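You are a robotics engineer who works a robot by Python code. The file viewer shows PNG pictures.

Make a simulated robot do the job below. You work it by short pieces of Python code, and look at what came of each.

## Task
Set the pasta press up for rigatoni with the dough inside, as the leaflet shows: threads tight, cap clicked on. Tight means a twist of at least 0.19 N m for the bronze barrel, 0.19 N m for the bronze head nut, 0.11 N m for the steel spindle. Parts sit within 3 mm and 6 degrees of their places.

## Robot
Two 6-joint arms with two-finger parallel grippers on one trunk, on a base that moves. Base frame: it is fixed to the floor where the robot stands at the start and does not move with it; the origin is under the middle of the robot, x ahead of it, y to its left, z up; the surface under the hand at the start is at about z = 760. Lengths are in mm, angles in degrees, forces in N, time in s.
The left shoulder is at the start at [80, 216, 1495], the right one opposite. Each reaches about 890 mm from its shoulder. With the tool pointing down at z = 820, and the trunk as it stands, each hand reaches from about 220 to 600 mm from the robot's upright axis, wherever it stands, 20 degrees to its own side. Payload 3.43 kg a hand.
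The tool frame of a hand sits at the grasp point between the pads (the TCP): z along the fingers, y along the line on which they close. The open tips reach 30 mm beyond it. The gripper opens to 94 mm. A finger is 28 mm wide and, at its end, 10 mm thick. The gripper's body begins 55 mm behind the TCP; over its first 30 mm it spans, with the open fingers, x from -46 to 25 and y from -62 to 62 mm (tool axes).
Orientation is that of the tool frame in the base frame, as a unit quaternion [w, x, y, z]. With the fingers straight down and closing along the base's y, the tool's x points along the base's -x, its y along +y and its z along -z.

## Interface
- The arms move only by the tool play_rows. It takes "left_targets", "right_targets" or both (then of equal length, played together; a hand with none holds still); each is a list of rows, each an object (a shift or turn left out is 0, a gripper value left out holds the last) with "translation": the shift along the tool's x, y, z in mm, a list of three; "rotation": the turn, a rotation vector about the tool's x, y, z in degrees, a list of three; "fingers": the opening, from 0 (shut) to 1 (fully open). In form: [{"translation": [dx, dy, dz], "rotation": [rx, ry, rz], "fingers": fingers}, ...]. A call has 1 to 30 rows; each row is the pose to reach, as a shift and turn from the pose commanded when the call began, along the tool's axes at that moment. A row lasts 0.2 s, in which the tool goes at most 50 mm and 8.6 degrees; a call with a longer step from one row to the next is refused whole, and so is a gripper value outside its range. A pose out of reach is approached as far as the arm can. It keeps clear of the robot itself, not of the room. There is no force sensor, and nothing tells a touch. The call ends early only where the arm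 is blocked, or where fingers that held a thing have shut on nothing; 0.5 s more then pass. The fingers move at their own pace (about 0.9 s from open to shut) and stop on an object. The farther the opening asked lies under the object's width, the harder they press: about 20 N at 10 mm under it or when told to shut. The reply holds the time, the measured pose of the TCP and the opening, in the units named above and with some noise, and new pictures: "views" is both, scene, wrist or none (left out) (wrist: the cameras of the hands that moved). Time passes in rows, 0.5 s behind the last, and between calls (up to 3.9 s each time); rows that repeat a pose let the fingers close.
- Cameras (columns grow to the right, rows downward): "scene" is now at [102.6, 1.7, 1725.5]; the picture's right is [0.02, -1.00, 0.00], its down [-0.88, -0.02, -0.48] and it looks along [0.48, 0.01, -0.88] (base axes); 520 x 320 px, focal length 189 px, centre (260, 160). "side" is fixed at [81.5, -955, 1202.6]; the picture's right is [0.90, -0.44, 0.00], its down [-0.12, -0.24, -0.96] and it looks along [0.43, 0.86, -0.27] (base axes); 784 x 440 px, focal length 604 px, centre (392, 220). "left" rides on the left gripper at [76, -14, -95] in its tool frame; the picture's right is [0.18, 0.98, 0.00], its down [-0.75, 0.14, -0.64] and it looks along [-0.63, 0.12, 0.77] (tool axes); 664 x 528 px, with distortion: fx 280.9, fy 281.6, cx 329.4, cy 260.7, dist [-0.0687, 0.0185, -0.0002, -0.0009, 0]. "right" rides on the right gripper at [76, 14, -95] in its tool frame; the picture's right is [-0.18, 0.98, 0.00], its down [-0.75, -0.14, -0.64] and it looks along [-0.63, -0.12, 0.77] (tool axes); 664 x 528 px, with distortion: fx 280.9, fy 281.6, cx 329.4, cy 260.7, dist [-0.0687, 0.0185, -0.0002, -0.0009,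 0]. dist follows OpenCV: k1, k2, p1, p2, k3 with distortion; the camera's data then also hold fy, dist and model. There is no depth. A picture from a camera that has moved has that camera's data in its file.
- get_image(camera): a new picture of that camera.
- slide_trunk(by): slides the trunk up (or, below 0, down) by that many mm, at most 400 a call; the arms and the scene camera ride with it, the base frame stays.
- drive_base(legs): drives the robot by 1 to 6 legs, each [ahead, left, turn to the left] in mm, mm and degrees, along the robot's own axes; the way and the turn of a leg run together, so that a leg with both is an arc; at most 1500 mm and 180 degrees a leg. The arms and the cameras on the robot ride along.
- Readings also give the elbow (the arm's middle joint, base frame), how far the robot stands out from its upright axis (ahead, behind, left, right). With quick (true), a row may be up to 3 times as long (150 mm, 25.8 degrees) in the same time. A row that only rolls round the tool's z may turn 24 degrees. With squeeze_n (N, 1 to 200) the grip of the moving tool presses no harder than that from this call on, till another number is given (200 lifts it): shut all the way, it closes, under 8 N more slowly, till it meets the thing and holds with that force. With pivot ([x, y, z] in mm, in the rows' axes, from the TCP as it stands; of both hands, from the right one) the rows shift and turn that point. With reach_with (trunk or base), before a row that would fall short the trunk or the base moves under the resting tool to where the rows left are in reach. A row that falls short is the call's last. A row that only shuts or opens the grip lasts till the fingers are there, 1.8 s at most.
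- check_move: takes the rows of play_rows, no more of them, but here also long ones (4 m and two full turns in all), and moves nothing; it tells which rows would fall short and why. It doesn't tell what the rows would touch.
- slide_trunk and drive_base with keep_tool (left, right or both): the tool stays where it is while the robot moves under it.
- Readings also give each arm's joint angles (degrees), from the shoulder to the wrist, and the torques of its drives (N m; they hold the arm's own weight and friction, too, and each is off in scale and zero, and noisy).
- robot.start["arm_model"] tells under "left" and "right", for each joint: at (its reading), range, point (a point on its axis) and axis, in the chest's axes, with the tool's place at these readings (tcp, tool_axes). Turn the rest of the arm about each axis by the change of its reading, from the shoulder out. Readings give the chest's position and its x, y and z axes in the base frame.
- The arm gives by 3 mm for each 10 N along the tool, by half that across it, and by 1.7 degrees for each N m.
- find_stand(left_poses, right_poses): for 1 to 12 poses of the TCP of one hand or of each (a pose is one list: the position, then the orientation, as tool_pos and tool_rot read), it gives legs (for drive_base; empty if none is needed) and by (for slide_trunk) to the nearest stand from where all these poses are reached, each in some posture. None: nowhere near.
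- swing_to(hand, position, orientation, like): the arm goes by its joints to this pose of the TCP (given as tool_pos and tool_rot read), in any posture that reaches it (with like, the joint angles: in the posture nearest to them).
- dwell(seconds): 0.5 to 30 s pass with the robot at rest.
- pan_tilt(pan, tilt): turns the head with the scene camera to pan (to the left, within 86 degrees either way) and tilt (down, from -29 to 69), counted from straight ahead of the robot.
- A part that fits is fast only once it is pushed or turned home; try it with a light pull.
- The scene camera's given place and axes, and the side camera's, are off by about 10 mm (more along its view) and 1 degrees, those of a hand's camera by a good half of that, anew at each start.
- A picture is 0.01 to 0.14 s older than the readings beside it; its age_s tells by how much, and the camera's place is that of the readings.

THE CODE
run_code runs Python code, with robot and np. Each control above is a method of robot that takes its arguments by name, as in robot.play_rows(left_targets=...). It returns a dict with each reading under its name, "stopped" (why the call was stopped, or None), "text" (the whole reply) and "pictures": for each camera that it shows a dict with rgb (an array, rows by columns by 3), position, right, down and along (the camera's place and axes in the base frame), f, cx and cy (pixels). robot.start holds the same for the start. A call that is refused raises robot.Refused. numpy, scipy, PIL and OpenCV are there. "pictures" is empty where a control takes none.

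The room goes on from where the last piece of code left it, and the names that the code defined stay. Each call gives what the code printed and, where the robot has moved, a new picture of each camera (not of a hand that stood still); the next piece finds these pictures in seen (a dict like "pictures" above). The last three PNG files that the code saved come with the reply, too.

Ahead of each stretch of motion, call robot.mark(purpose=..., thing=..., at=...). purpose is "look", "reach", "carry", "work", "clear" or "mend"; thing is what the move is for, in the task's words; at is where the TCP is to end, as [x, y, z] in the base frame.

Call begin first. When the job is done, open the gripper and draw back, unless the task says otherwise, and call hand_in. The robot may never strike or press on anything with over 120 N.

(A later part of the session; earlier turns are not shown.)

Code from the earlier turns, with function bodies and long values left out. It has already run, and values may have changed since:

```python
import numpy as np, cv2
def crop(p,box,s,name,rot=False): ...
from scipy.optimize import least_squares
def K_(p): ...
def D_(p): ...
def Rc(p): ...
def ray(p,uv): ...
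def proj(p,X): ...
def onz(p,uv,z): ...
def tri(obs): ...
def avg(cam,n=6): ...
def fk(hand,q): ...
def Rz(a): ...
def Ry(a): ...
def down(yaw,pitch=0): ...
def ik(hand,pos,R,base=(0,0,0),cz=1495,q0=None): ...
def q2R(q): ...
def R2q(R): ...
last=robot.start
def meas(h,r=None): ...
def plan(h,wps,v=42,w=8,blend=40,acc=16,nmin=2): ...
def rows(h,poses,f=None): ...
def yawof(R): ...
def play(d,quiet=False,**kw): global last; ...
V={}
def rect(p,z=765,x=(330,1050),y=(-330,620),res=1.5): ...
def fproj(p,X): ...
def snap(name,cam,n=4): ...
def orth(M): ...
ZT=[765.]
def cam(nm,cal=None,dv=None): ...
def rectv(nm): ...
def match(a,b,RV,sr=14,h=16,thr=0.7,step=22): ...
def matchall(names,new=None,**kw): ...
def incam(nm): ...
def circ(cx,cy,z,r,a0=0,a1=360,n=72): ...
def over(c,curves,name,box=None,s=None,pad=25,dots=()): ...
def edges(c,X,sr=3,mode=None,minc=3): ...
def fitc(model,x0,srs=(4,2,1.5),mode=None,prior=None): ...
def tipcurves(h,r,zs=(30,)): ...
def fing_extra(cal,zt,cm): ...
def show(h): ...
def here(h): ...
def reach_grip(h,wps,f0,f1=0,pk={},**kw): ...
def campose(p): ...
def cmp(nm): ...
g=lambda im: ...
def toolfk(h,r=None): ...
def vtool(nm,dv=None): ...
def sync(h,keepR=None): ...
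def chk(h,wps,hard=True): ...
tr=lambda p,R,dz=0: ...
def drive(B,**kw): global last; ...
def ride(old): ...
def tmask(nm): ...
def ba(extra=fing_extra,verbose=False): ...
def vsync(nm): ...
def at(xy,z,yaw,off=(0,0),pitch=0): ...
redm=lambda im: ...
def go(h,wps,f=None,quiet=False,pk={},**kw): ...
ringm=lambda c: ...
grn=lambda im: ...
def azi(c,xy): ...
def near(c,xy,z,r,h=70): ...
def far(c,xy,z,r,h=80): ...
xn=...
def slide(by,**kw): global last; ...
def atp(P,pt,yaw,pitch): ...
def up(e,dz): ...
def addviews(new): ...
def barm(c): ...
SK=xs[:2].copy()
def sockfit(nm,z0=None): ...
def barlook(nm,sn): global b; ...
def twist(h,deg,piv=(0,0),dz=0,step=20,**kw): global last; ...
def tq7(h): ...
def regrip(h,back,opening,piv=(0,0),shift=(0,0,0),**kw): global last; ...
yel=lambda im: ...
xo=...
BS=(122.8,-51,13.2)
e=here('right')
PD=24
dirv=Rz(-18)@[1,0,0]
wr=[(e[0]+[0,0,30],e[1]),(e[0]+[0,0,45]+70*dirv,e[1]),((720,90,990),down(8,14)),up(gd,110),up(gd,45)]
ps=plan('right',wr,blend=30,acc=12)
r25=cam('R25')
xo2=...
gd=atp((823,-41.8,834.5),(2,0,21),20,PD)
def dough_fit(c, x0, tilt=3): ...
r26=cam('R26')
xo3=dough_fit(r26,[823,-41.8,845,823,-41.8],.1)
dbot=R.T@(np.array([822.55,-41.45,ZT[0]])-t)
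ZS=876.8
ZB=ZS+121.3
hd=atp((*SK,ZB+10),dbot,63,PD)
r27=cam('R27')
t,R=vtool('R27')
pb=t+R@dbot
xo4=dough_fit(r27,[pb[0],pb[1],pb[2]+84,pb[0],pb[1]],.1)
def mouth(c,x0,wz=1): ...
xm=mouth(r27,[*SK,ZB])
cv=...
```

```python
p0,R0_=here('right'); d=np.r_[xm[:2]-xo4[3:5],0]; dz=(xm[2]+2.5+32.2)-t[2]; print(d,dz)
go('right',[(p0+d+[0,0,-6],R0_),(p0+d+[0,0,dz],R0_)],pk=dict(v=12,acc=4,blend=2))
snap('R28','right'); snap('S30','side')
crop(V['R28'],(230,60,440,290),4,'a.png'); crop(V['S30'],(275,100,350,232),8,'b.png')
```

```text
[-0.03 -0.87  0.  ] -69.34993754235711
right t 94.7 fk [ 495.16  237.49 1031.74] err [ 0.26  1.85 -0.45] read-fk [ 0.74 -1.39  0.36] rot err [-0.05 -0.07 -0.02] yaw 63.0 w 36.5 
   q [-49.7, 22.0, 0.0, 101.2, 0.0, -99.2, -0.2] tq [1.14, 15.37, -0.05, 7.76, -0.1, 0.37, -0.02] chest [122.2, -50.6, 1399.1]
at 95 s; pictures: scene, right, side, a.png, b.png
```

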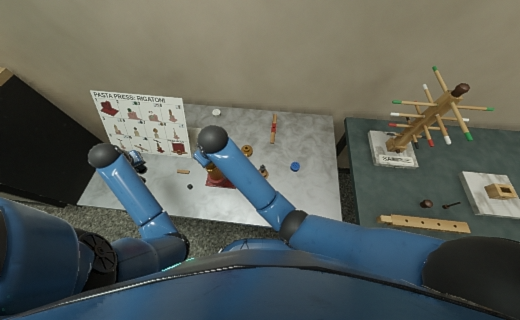

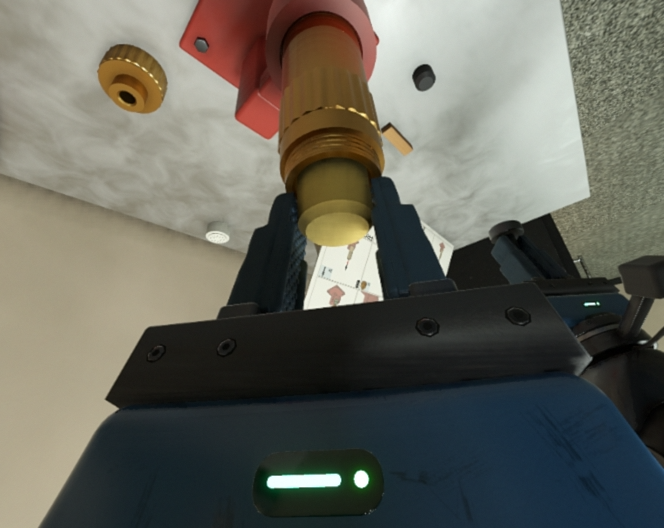

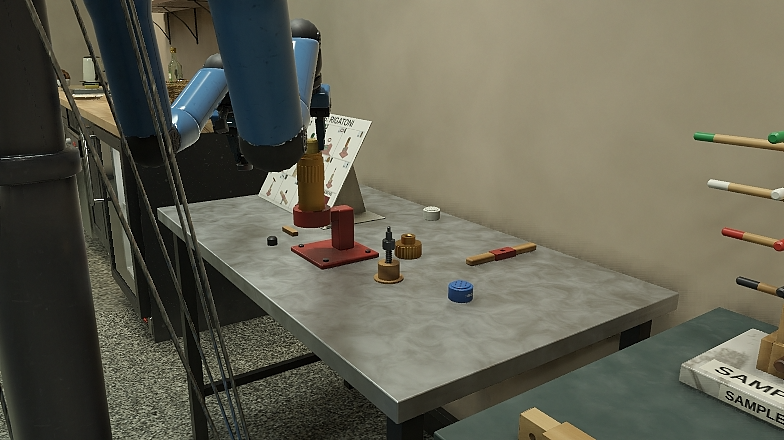

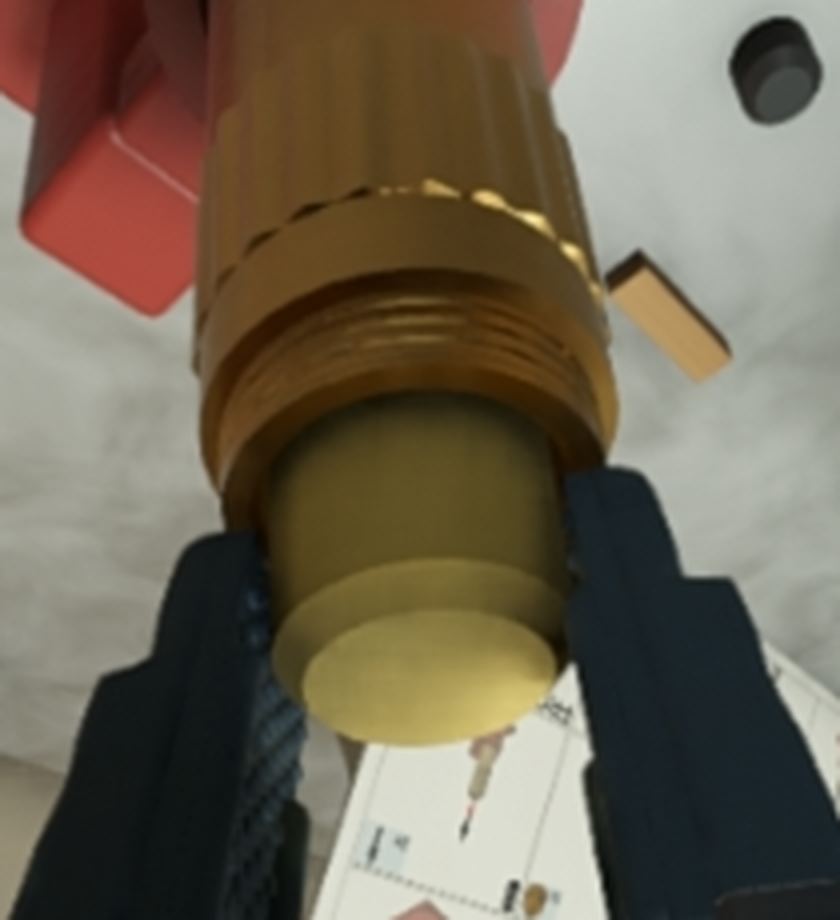

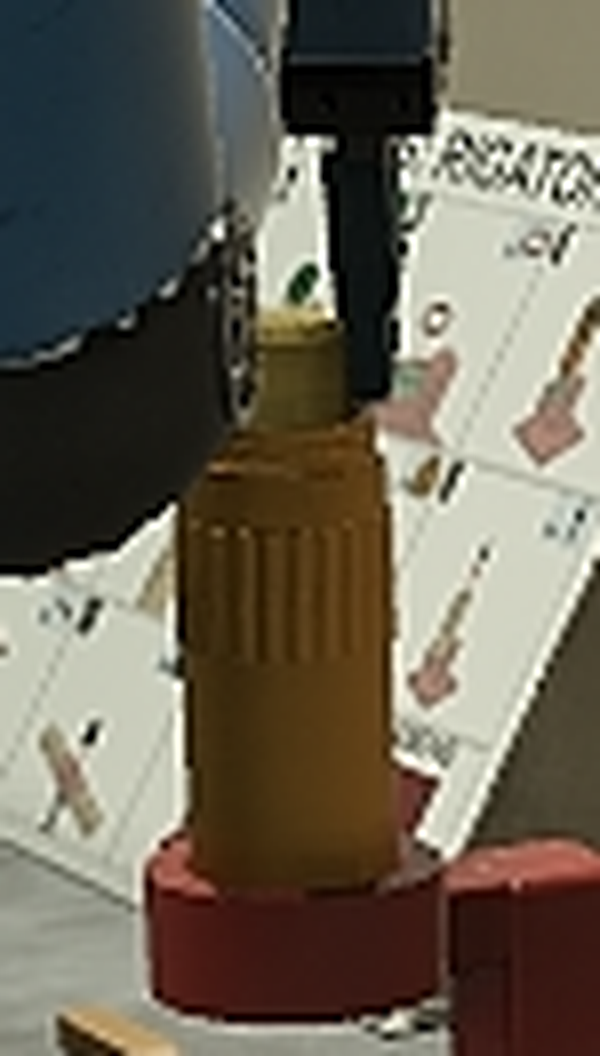

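```python
e=here('right')
robot.mark(purpose='clear',thing='dough',at=(e[0]+[0,0,30]).round().tolist())
play({'right':([e],52)})
snap('R29','right')
crop(V['R29'],(230,60,440,290),4,'a.png')
sync('left'); t,R=vtool('L12'); l12=cam('L12')
def pist_fit(c,x0,wz=4): return fitc(lambda x:[near(c,x,x[2]+1,19.25,85),near(c,x,x[2]+12.7,18.6,50),far(c,x,x[2]+33.3,7.54,50)],x0,srs=(3,2,1),prior=lambda x:(x[2]-x0[2])*wz)
xq=pist_fit(l12,[757.9,285.1,ZT[0]]); pbot=R.T@(xq-t); print(pbot)
hp=atp((*SK,ZB+9),pbot,10,22); print(hp[0],ik('left',*hp,base=BS,cz=1399))
wl=[((440,440,hp[0][2]),down(38,22)),up(hp,3),hp]
for w in wl: print(ik('left',*w,base=BS,cz=1399))
```

```text
right t 95.4 fk [ 494.88  237.1  1032.33] err [-0.01  1.46  0.13] read-fk [ 0.22 -1.    1.47] rot err [-0.04 -0.08 -0.02] yaw 63.0 w 52.3 
   q [-49.7, 22.0, 0.0, 101.3, 0.0, -99.3, -0.2] tq [1.02, 15.27, -0.1, 7.34, -0.1, 0.4, -0.02] chest [122.0, -50.8, 1399.1] 
fit [758.56 284.64 761.56] med res 0.08 n [34, 0, 16]
[10.67 -0.38 45.44]
[ 490.56  241.39 1053.23] (np.False_, array([  -2.,   -2.,    0.,  139.,    0., -115.,   -1.]), np.float64(0.0), array([ 176.,  182., 1036.]))
(np.True_, array([  30.,    5.,    0.,  131.,    2., -114.,   -4.]), np.float64(0.0), array([ 200.,  223., 1041.]))
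(np.False_, array([  -2.,   -1.,    0.,  139.,    0., -116.,   -1.]), np.float64(0.0), array([ 179.,  182., 1036.]))
(np.False_, array([  -2.,   -2.,    0.,  139.,    0., -115.,   -1.]), np.float64(0.0), array([ 176.,  182., 1036.]))
at 95 s; pictures: scene, right, side, a.png
```

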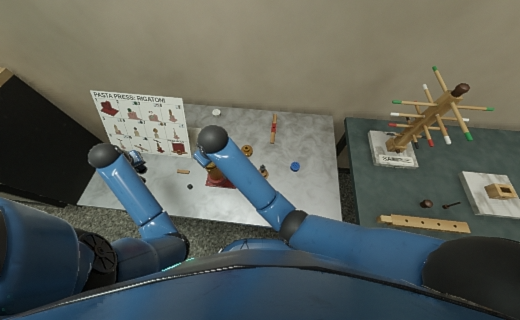

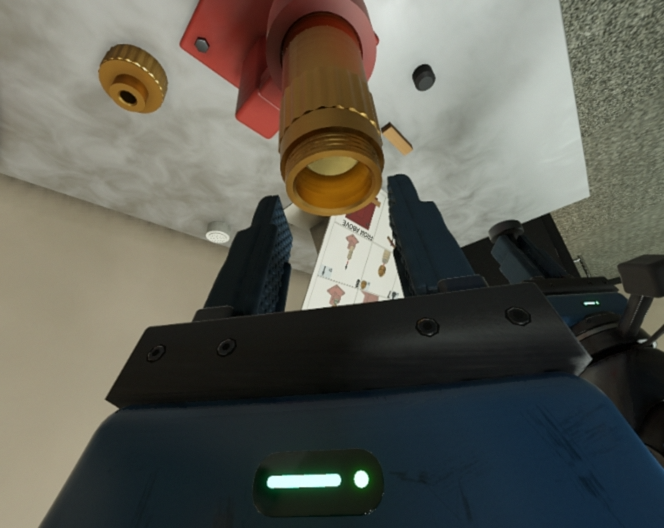

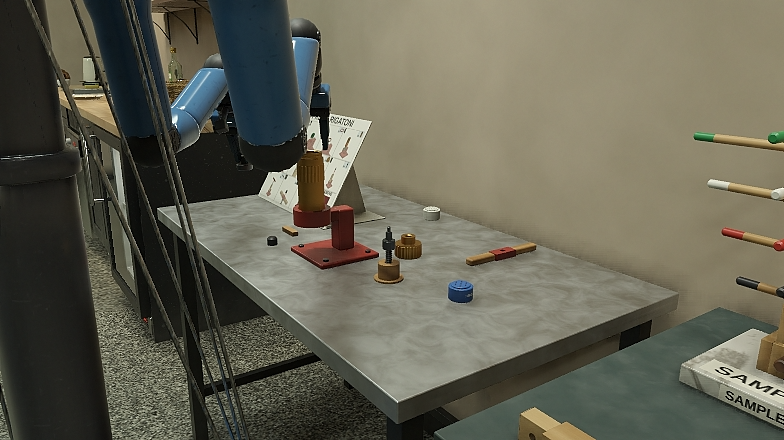

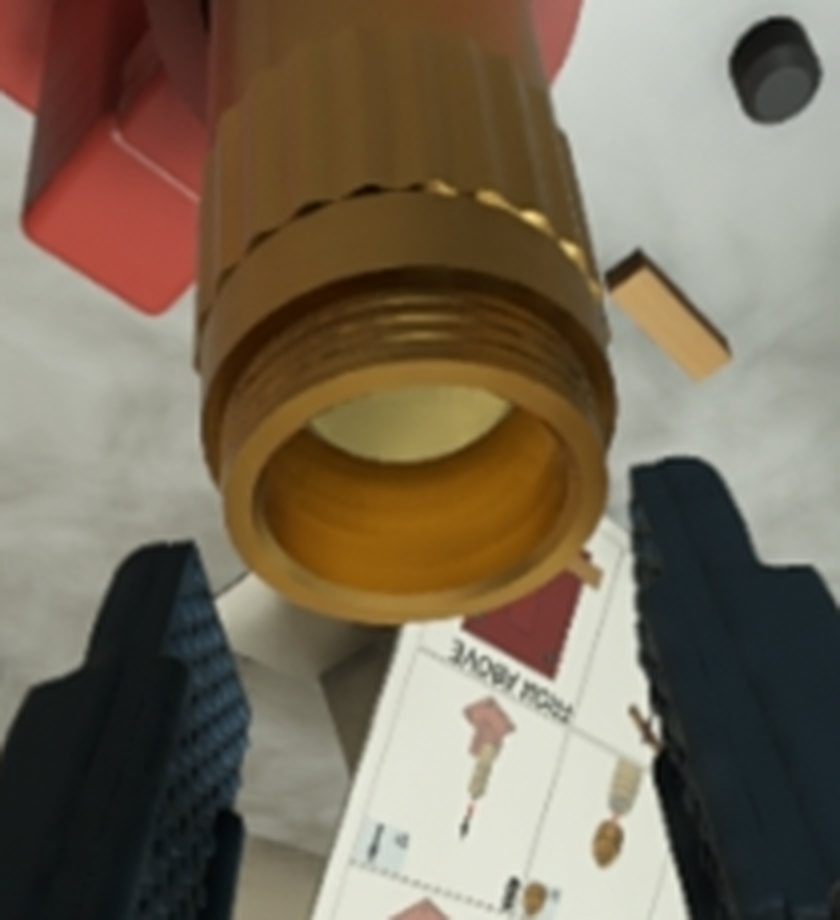

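```python
r29=cam('R29')
xm=fitc(lambda x:[near(r29,x,x[2],21.1,75),near(r29,x,x[2]-.5,24.9,180),near(r29,x,x[2]-12,28,80),far(r29,x,x[3],15.1,45),far(r29,x,x[2]-1.5,x[4],80)],[*SK,ZB,975,19.7],srs=(3,2,1))
robot.mark(purpose='clear',thing='dough',at=(e[0]+[0,0,25]).round().tolist())
slide(25)
robot.mark(purpose='reach',thing='bronze head nut',at=[696,173,794])
go('right',[((560,215,1050),down(80,14)),((*xn[:2],985),down(140))],f=80,pk=dict(blend=40))
robot.mark(purpose='carry',thing='piston',at=(hp[0]-[0,0,21]).round().tolist())
sync('left')
go('left',[((440,440,hp[0][2]+10),down(38,22)),up(hp,10),hp],pk=dict(blend=40,v=32,acc=11))
snap('L14','left'); snap('S31','side'); snap('R30','right')
l14=cam('L14'); t,R=vtool('L14'); pb=t+R@pbot; print(pb)
xq=pist_fit(l14,pb)
def mouth(c,x0,wz=1): return fitc(lambda x:[near(c,x,x[2],21.1,60),near(c,x,x[2]-.5,24.9,100),near(c,x,x[2]-12,28,90)],x0,srs=(3,2,1),prior=lambda x:(x[2]-x0[2])*wz)
xm=mouth(l14,[*SK,ZB],3)
cv=[circ(*xq[:2],xq[2]+1,19.25),circ(*xq[:2],xq[2]+33.3,7.54),circ(*xm,21.1),circ(*xm,24.9)]
over(l14,cv,'a.png',pad=15); over('S31',cv,'b.png',pad=15)
```

```text
fit [496.86 242.24 998.24 975.15  19.42] med res 0.19 n [23, 69, 32, 18, 32]
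left t 96.4 fk [419.92 520.8  988.55] err [-0.17 -0.68 -0.41] read-fk [0.38 1.2  0.95] rot err [-0.08  0.06 -0.05] yaw 49.7 w 16.1 
   q [39.3, 3.9, 0.0, 113.7, 0.9, -95.5, -2.5] tq [0.56, 10.32, 0.31, 7.66, 0.15, 0.51, -0.06] chest [121.8, -51.7, 1423.6] 
right t 96.4 fk [ 493.5   235.98 1055.78] err [-1.22  1.28 -0.92] read-fk [0.3  0.22 1.62] rot err [-0.12  0.02 -0.01] yaw 63.0 w 52.3 
   q [-49.8, 21.9, 0.0, 101.3, 0.0, -99.3, -0.1] tq [0.91, 15.79, -0.11, 7.57, -0.12, 0.32, 0.0] chest [121.8, -51.7, 1423.6] 
right t 99.6 fk [694.49 173.26 985.03] err [-1.16  0.5   0.03] read-fk [0.91 0.64 0.97] rot err [0.   0.14 0.  ] yaw 140.0 w 80.4 
   q [-29.9, 47.4, 0.0, 46.6, 0.1, -94.1, -97.0] tq [1.2, 21.52, -0.08, 7.26, -0.13, -0.02, -0.05] chest [121.5, -51.9, 1423.6] 
left t 102.7 fk [ 491.02  241.13 1052.88] err [ 0.47 -0.26 -0.35] read-fk [-0.32  0.27  0.12] rot err [-0.35  0.24  0.33] yaw 10.3 w 16.1 
   q [-2.0, -4.3, 0.0, 136.1, 0.6, -110.1, -0.4] tq [0.73, 6.99, 0.39, 6.45, 0.23, 0.59, -0.03] chest [121.4, -51.8, 1423.6] 
[ 497.88  241.69 1006.83]
fit [ 496.16  241.35 1006.72] med res 0.20 n [14, 20, 12]
fit [497.26 241.53 996.81] med res 0.20 n [23, 34, 34]
a.png box (285, 135, 404, 274) scale 7
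b.png box (282, 115, 337, 169) scale 18
at 103 s; pictures: scene, right, left, side, a.png, b.png
```

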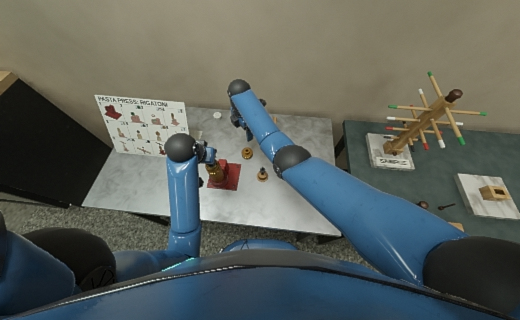

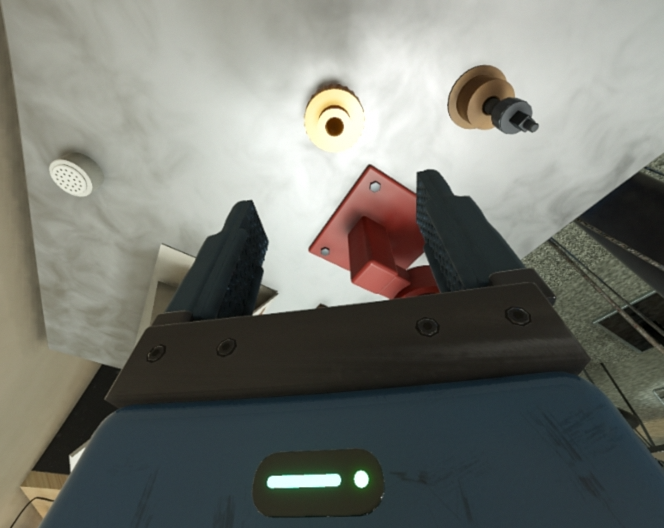

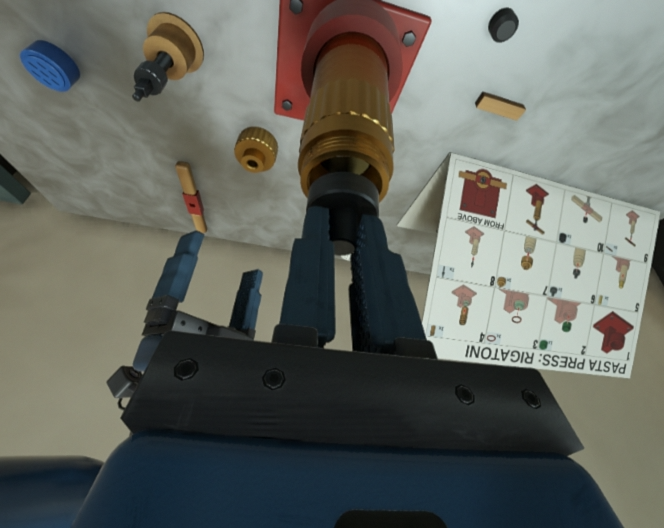

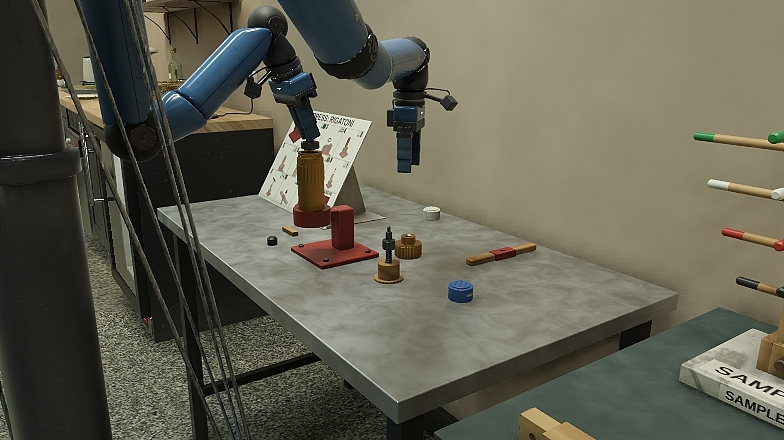

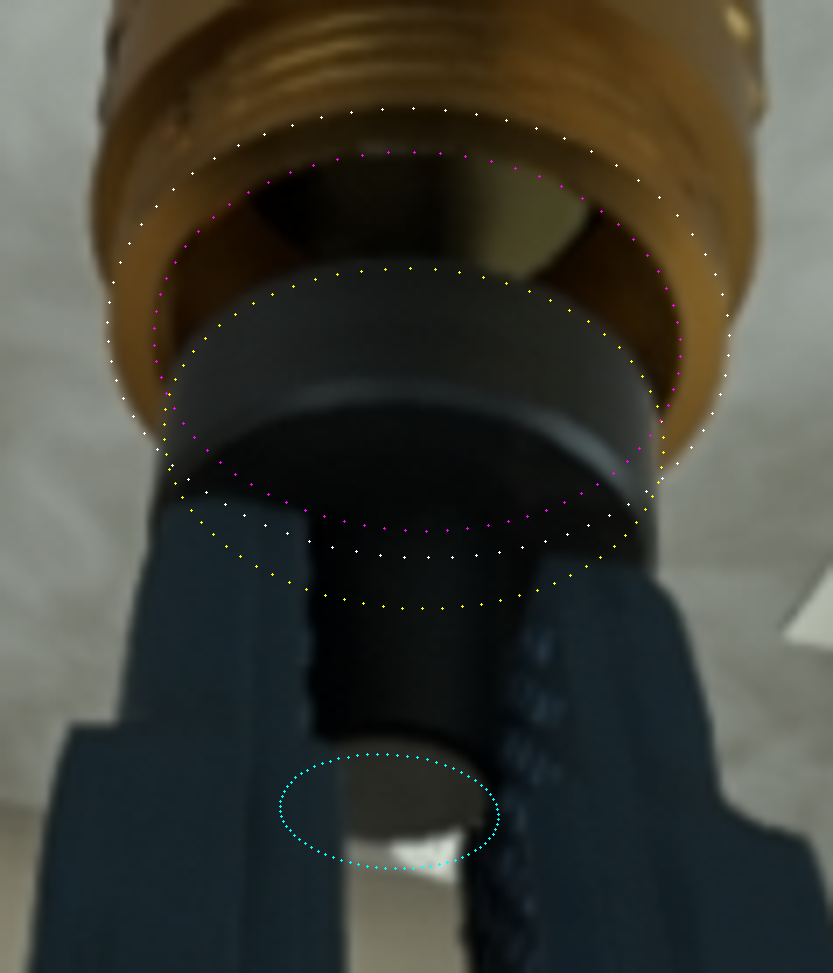

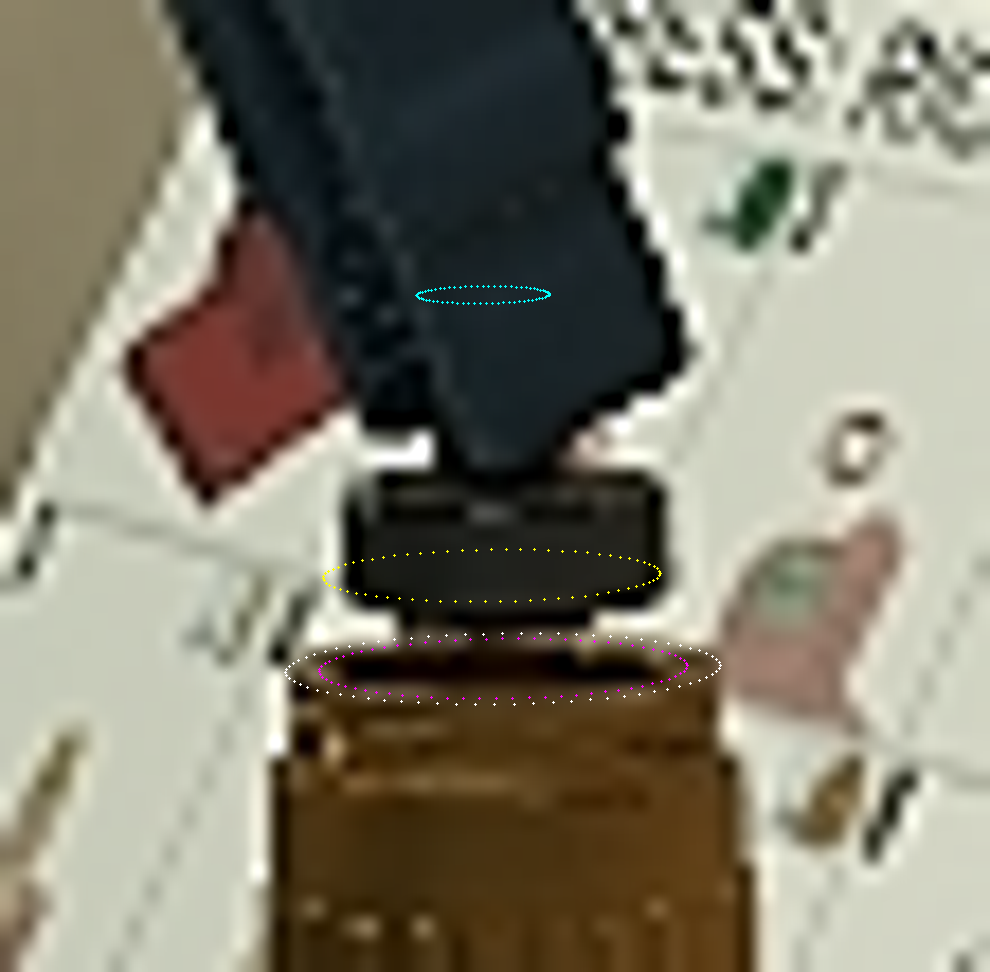

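```python
gam=lambda im:40*np.log(im.mean(2)+8)+(im[...,0]-im[...,2])*.0
def pist_fit(c,x0,wz=.3): return fitc(lambda x:[near(c,x,x[2]+1,19.25,85),far(c,x,x[2]+33.3,7.54,35),(c,x[0],x[1],x[2]+11,19.25,95,125),(c,x[0],x[1],x[2]+11,19.25,265,295)],x0,srs=(2.5,1.5,1),prior=lambda x:(x[2]-x0[2])*wz)
xq=pist_fit(l14,pb-[0,0,3.3])
xm=mouth(l14,[*SK,ZB],1)
cv=[circ(*xq[:2],xq[2]+1,19.25),circ(*xq[:2],xq[2]+33.3,7.54),circ(*xm,21.1),circ(*xm,24.9),circ(*xq[:2],xq[2]+12.7,19.25)]
q=dict(l14); q['rgb']=(255*(l14['rgb']/255.)**.55).astype(np.uint8)
over(q,cv,'a.png',pad=15); over('S31',cv,'b.png',pad=15)
```

```text
fit [ 497.71  241.6  1003.75] med res 0.17 n [32, 11, 5, 7]
fit [497.25 241.52 996.82] med res 0.21 n [23, 34, 34]
a.png box (285, 135, 404, 270) scale 7
b.png box (282, 117, 337, 169) scale 18
at 103 s; pictures: a.png, b.png
```

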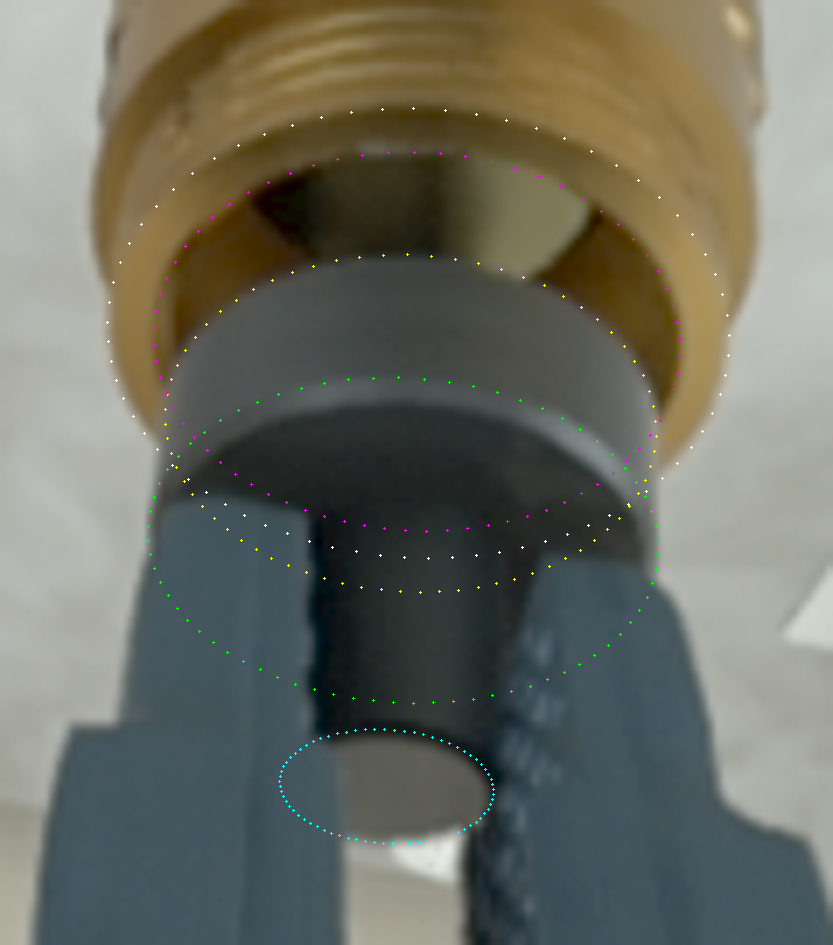

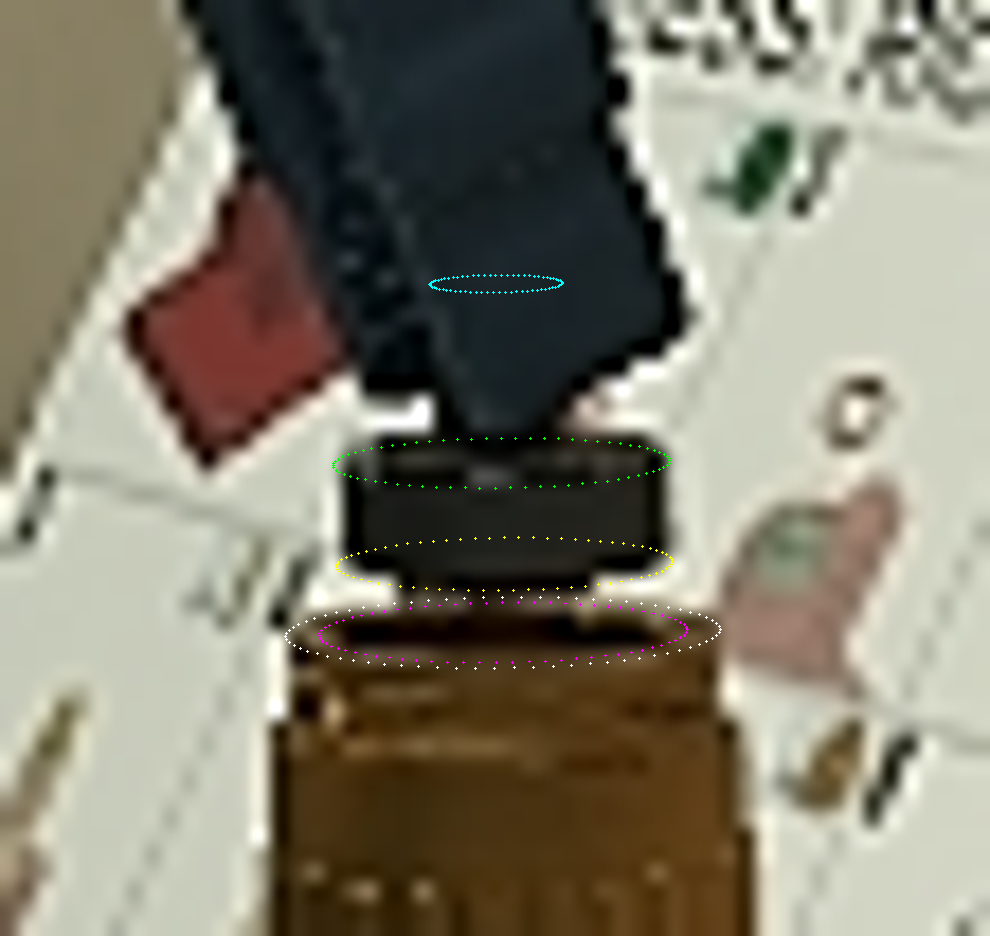

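```python
p0,R0_=here('left'); d=np.r_[xm[:2]-xq[:2],0]; dz=(xm[2]+1.8+31.7)-t[2]; print(d,dz)
go('left',[(p0+d+[0,0,-3],R0_),(p0+d+[0,0,dz],R0_)],pk=dict(v=5,acc=3,blend=1))
snap('L15','left'); snap('S32','side')
l15=cam('L15'); xq2=pist_fit(l15,xq+[0,0,dz]); xm2=mouth(l15,xm)
crop((255*(l15['rgb']/255.)**.6).astype(np.uint8),(270,130,420,280),6,'a.png'); crop(V['S32'],(282,117,337,169),16,'b.png')
```

```text
[-0.46 -0.07  0.  ] -22.667221164655075
left t 104.3 fk [ 489.64  241.41 1034.5 ] err [-0.46  0.1   3.94] read-fk [-0.34 -0.51 -1.2 ] rot err [-0.22  0.13  0.32] yaw 10.3 w 16.0 
   q [-2.0, -6.6, 0.0, 134.2, 0.5, -105.8, -0.5] tq [0.04, 4.53, 0.21, 4.54, 0.1, 0.44, -0.03] chest [121.3, -51.7, 1424.5] 
fit [494.05 240.55 984.13] med res 0.27 n [24, 1, 5, 4]
fit [497.64 241.66 997.12] med res 0.23 n [19, 38, 35]
at 104 s; pictures: scene, left, side, a.png, b.png
```

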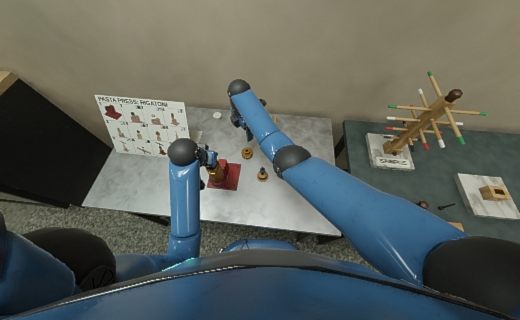

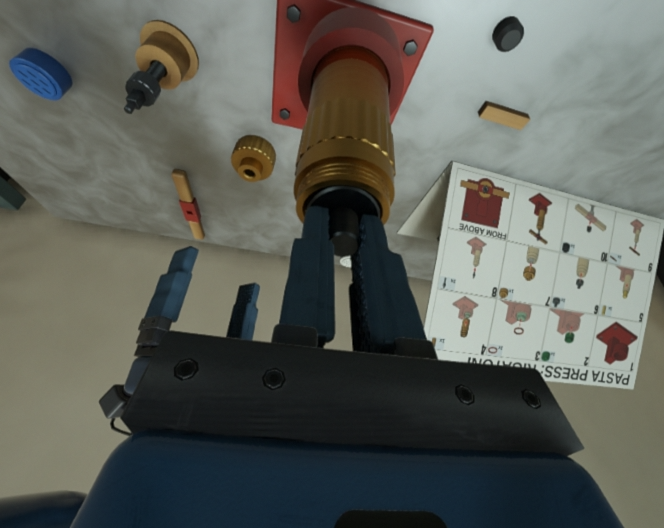

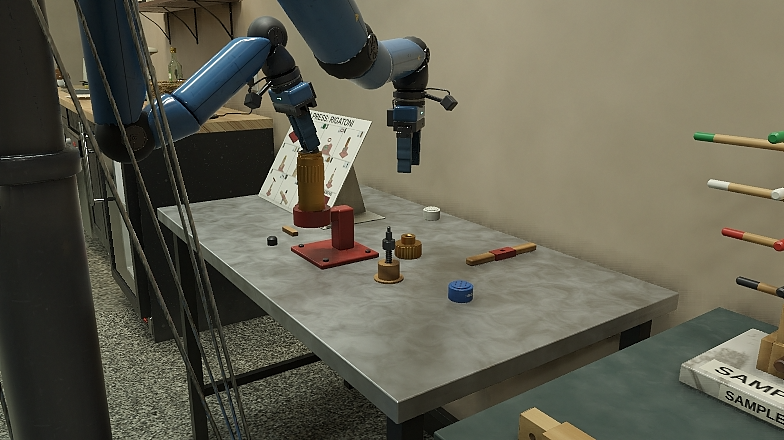

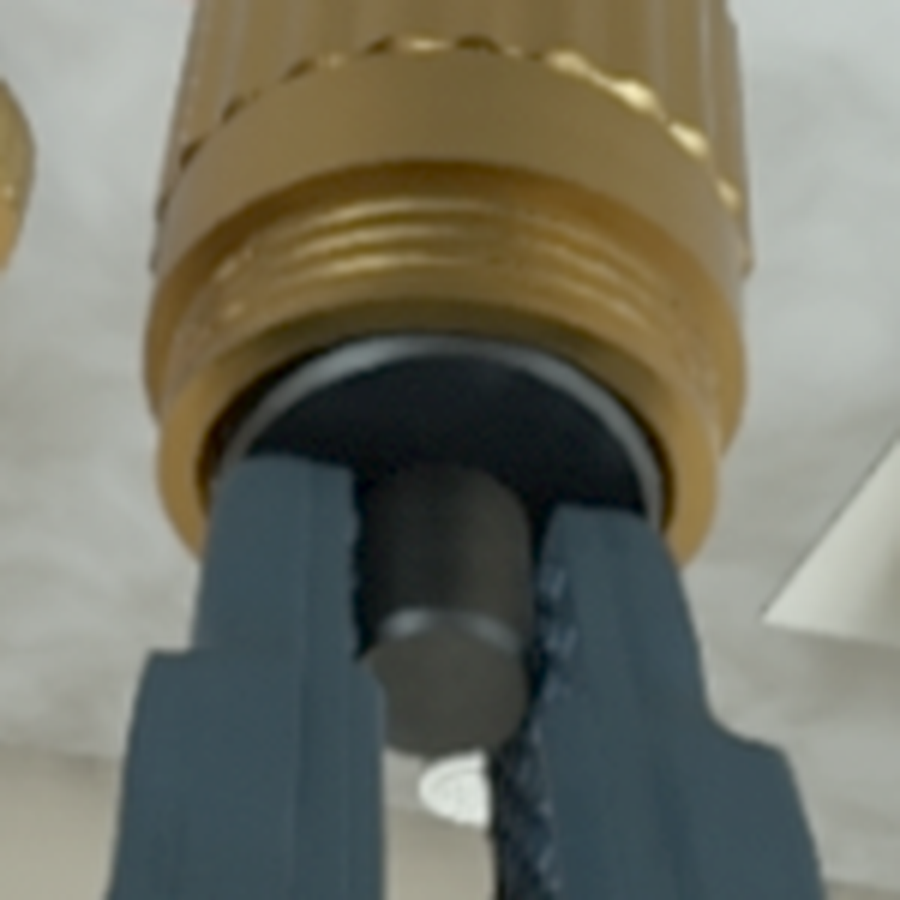

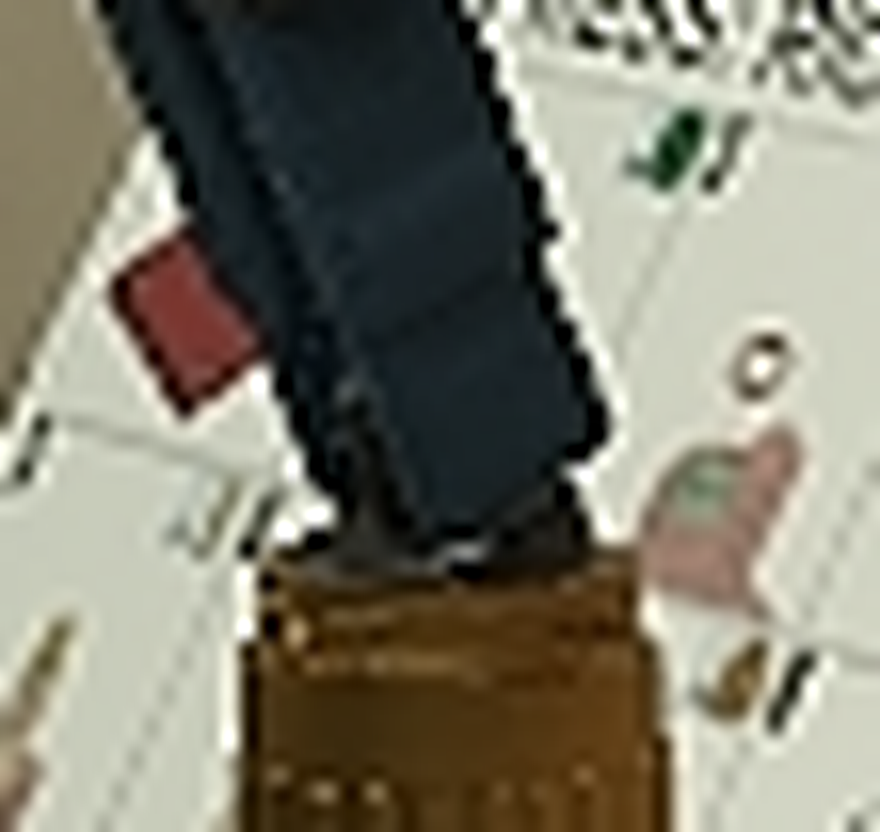

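```python
def inframe(c,p,R):
    o=dict(c); o['position']=R.T@(c['position']-p); o['right'],o['down'],o['along']=(R.T@Rc(c)).T; return o
snap('L15','left',10); snap('S32','side',10); snap('R31','right')
l15=cam('L15'); l15['rgb']=(255*(l15['rgb']/255.)**.55).astype(np.uint8)
def pf(x): return np.array(x[:3]),Rz(10)@Ry(-x[3])
def pcv(x):
    p,R=pf(x); return [k@R.T+p for k in (circ(0,0,-5.5,19),circ(0,0,5.5,19),circ(0,0,6.7,17.8),circ(0,0,26.8,7.3),circ(0,0,6.7,7.7))]
obs=[(4,(270+440/6,130+466/6)),(3,(270+445/6,130+757/6)),(3,(270+455/6,130+616/6)),(3,(270+528/6,130+680/6)),(2,(270+450/6,130+353/6)),(2,(270+255/6,130+440/6)),(2,(270+643/6,130+490/6)),(2,(270+340/6,130+375/6)),(2,(270+570/6,130+395/6))]
def f(x):
    p,R=pf(x); dims={2:(6.7,17.8),3:(26.8,7.3),4:(6.7,7.7)}
    return [np.linalg.norm(fproj(l15,circ(0,0,*dims[k],n=1500)@R.T+p)-uv,axis=1).min() for k,uv in obs]
s=least_squares(f,[497.6,241.6,994,16]); print(s.x,s.fun); xt=s.x
t,R=vtool('L15'); print('tool',t,'stem top in tool',R.T@(pf(xt)[0]+pf(xt)[1]@[0,0,26.8]-t),'before',R.T@(xq+[0,0,33.3]-vtool('L14')[0]))
over(l15,pcv(xt),'a.png',pad=15); over('S32',pcv(xt)+tipcurves('left',last,(28.5,)),'b.png',pad=10)
crop(V['S32'],(292,135,328,165),26,'c.png')
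```

```text
[497.58 241.45 995.93  17.35] [0.63 0.33 0.18 0.61 0.19 0.19 0.89 0.17 0.18]
tool [ 490.18  240.81 1034.51] stem top in tool [ 5.4  -0.62 11.84] before [-0.28 -0.62 17.3 ]
a.png box (290, 159, 393, 271) scale 8
b.png box (290, 129, 330, 168) scale 25
at 104 s; pictures: a.png, b.png, c.png
```

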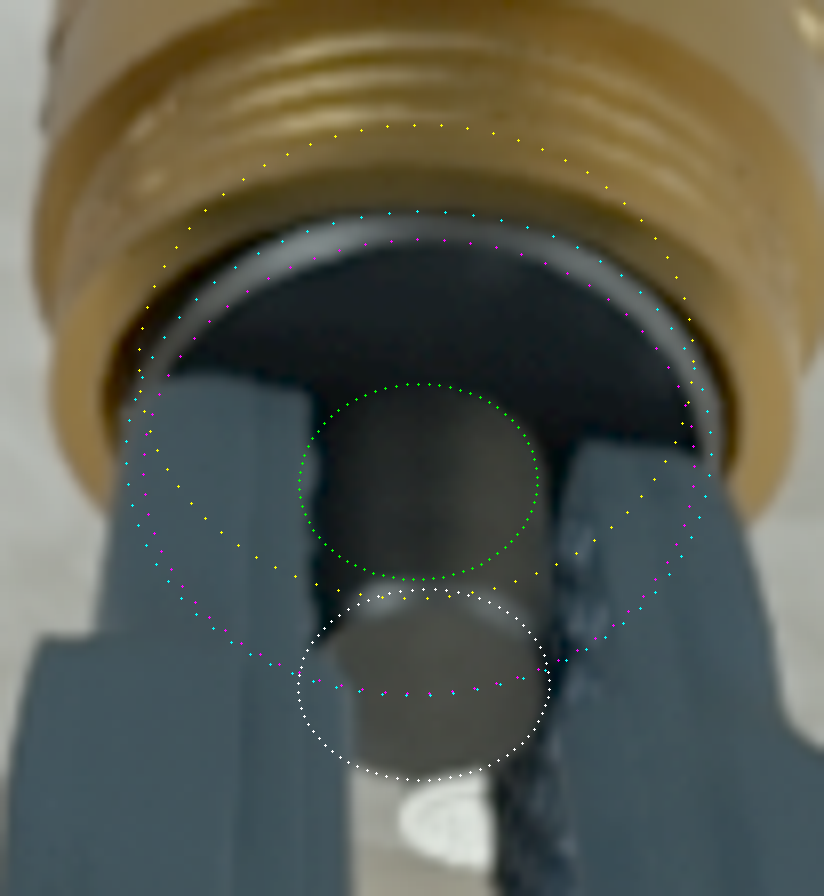

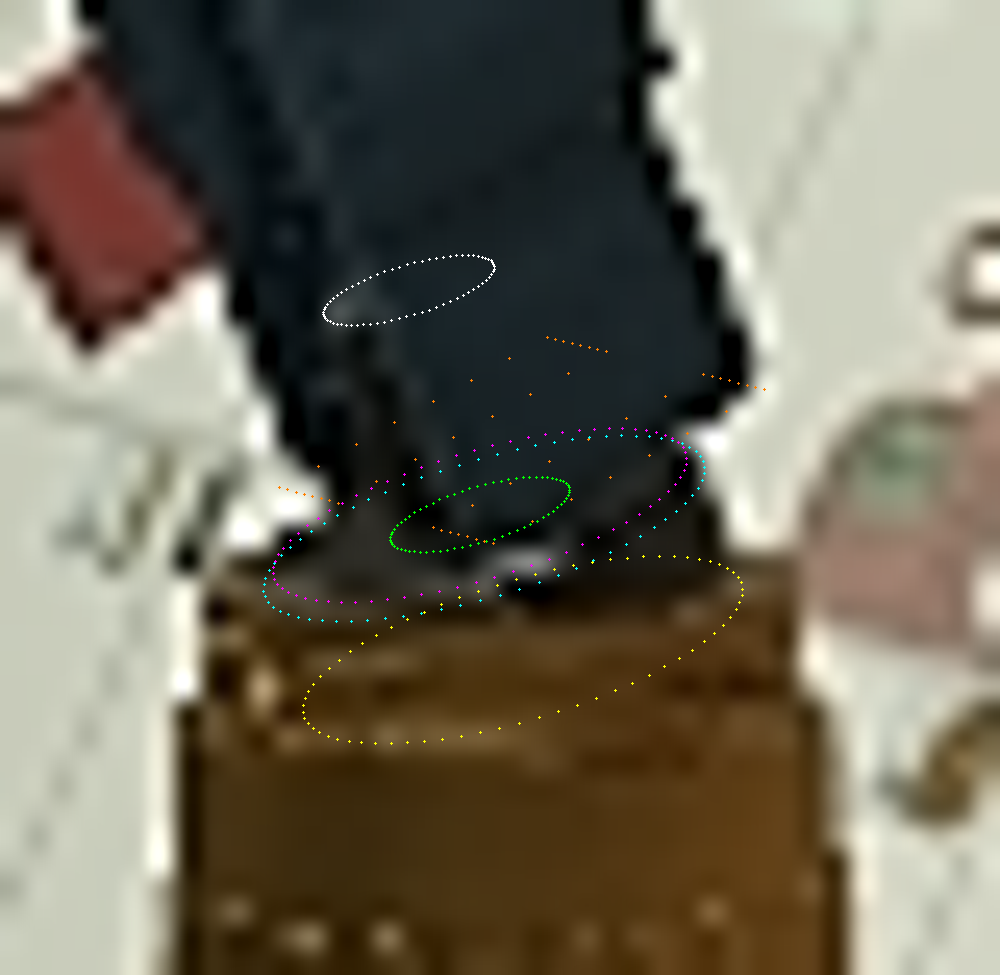

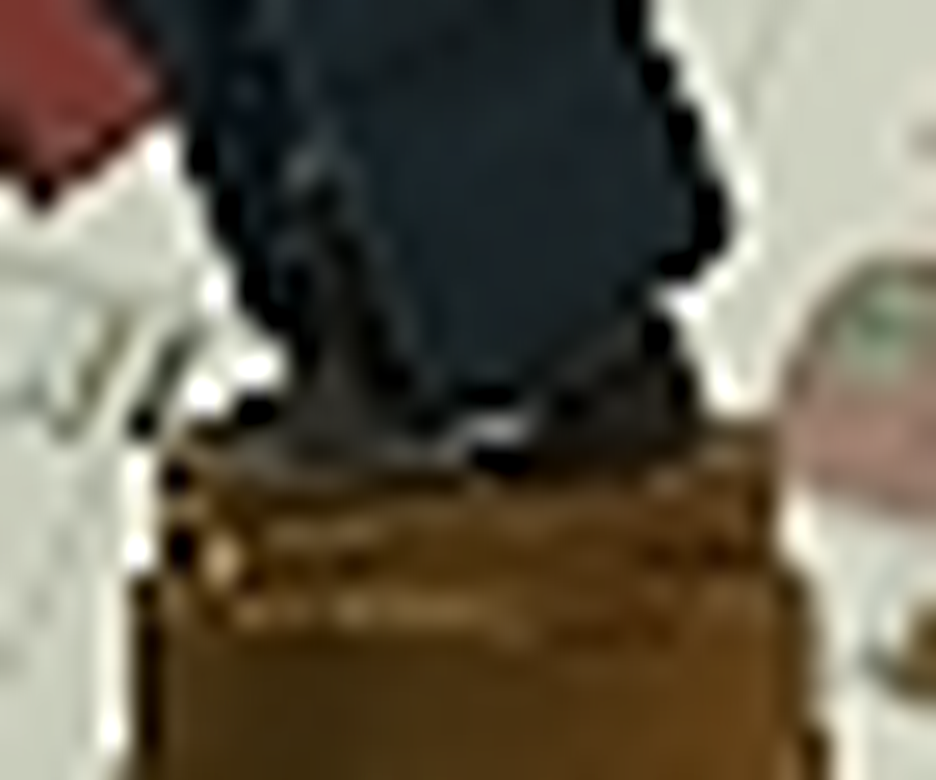

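```python
robot.mark(purpose='mend',thing='piston',at=[497,242,1050])
e=here('left')
go('left',[up(e,18)],pk=dict(v=6,acc=4),squeeze_n=10)
slide(78)
snap('L16','left',8); snap('S33','side',8)
t16,R16=vtool('L16'); p,Rp=pf(xt); pl_=R.T@(p-t); Rl_=R.T@Rp
def pcv2(p,R): return [k@R.T+p for k in (circ(0,0,-5.5,19),circ(0,0,5.5,19),circ(0,0,6.7,17.8),circ(0,0,26.8,7.3),circ(0,0,6.7,7.7))]
l16=cam('L16'); l16['rgb']=(255*(l16['rgb']/255.)**.55).astype(np.uint8)
cv=pcv2(t16+R16@pl_,R16@Rl_)
over(l16,cv,'a.png',pad=15); over('S33',cv,'b.png',pad=10)
```

```text
left t 105.6 fk [ 490.17  241.49 1049.26] err [0.07 0.18 0.7 ] read-fk [ 0.53 -0.19  0.44] rot err [-0.15 -0.02  0.06] yaw 10.1 w 15.7 
   q [-1.9, -4.9, 0.0, 135.9, 0.6, -109.0, -0.8] tq [0.57, 6.78, 0.32, 6.47, 0.16, 0.53, -0.07] chest [121.0, -52.0, 1423.4] 
left t 107.1 fk [ 489.92  240.47 1126.65] err [-1.07 -0.04 -1.32] read-fk [-1.12  0.23 -0.05] rot err [-0.19  0.16  0.06] yaw 10.1 w 15.7 
   q [-1.9, -5.2, 0.0, 135.8, 0.6, -108.8, -0.8] tq [0.49, 6.71, 0.26, 6.61, 0.15, 0.48, -0.03] chest [121.9, -52.8, 1502.8] 
right t 107.1 fk [ 695.    173.95 1063.71] err [-1.55  1.99 -0.69] read-fk [0.2  0.85 0.29] rot err [0.08 0.05 0.01] yaw 140.0 w 80.4 
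   q [-30.0, 47.6, 0.0, 46.1, 0.1, -93.7, -96.9] tq [1.07, 21.18, -0.15, 7.51, -0.14, -0.16, -0.02] chest [121.9, -52.8, 1502.8] 
a.png box (290, 159, 393, 271) scale 8
b.png box (288, 83, 328, 123) scale 25
at 107 s; pictures: scene, right, left, side, a.png, b.png
```

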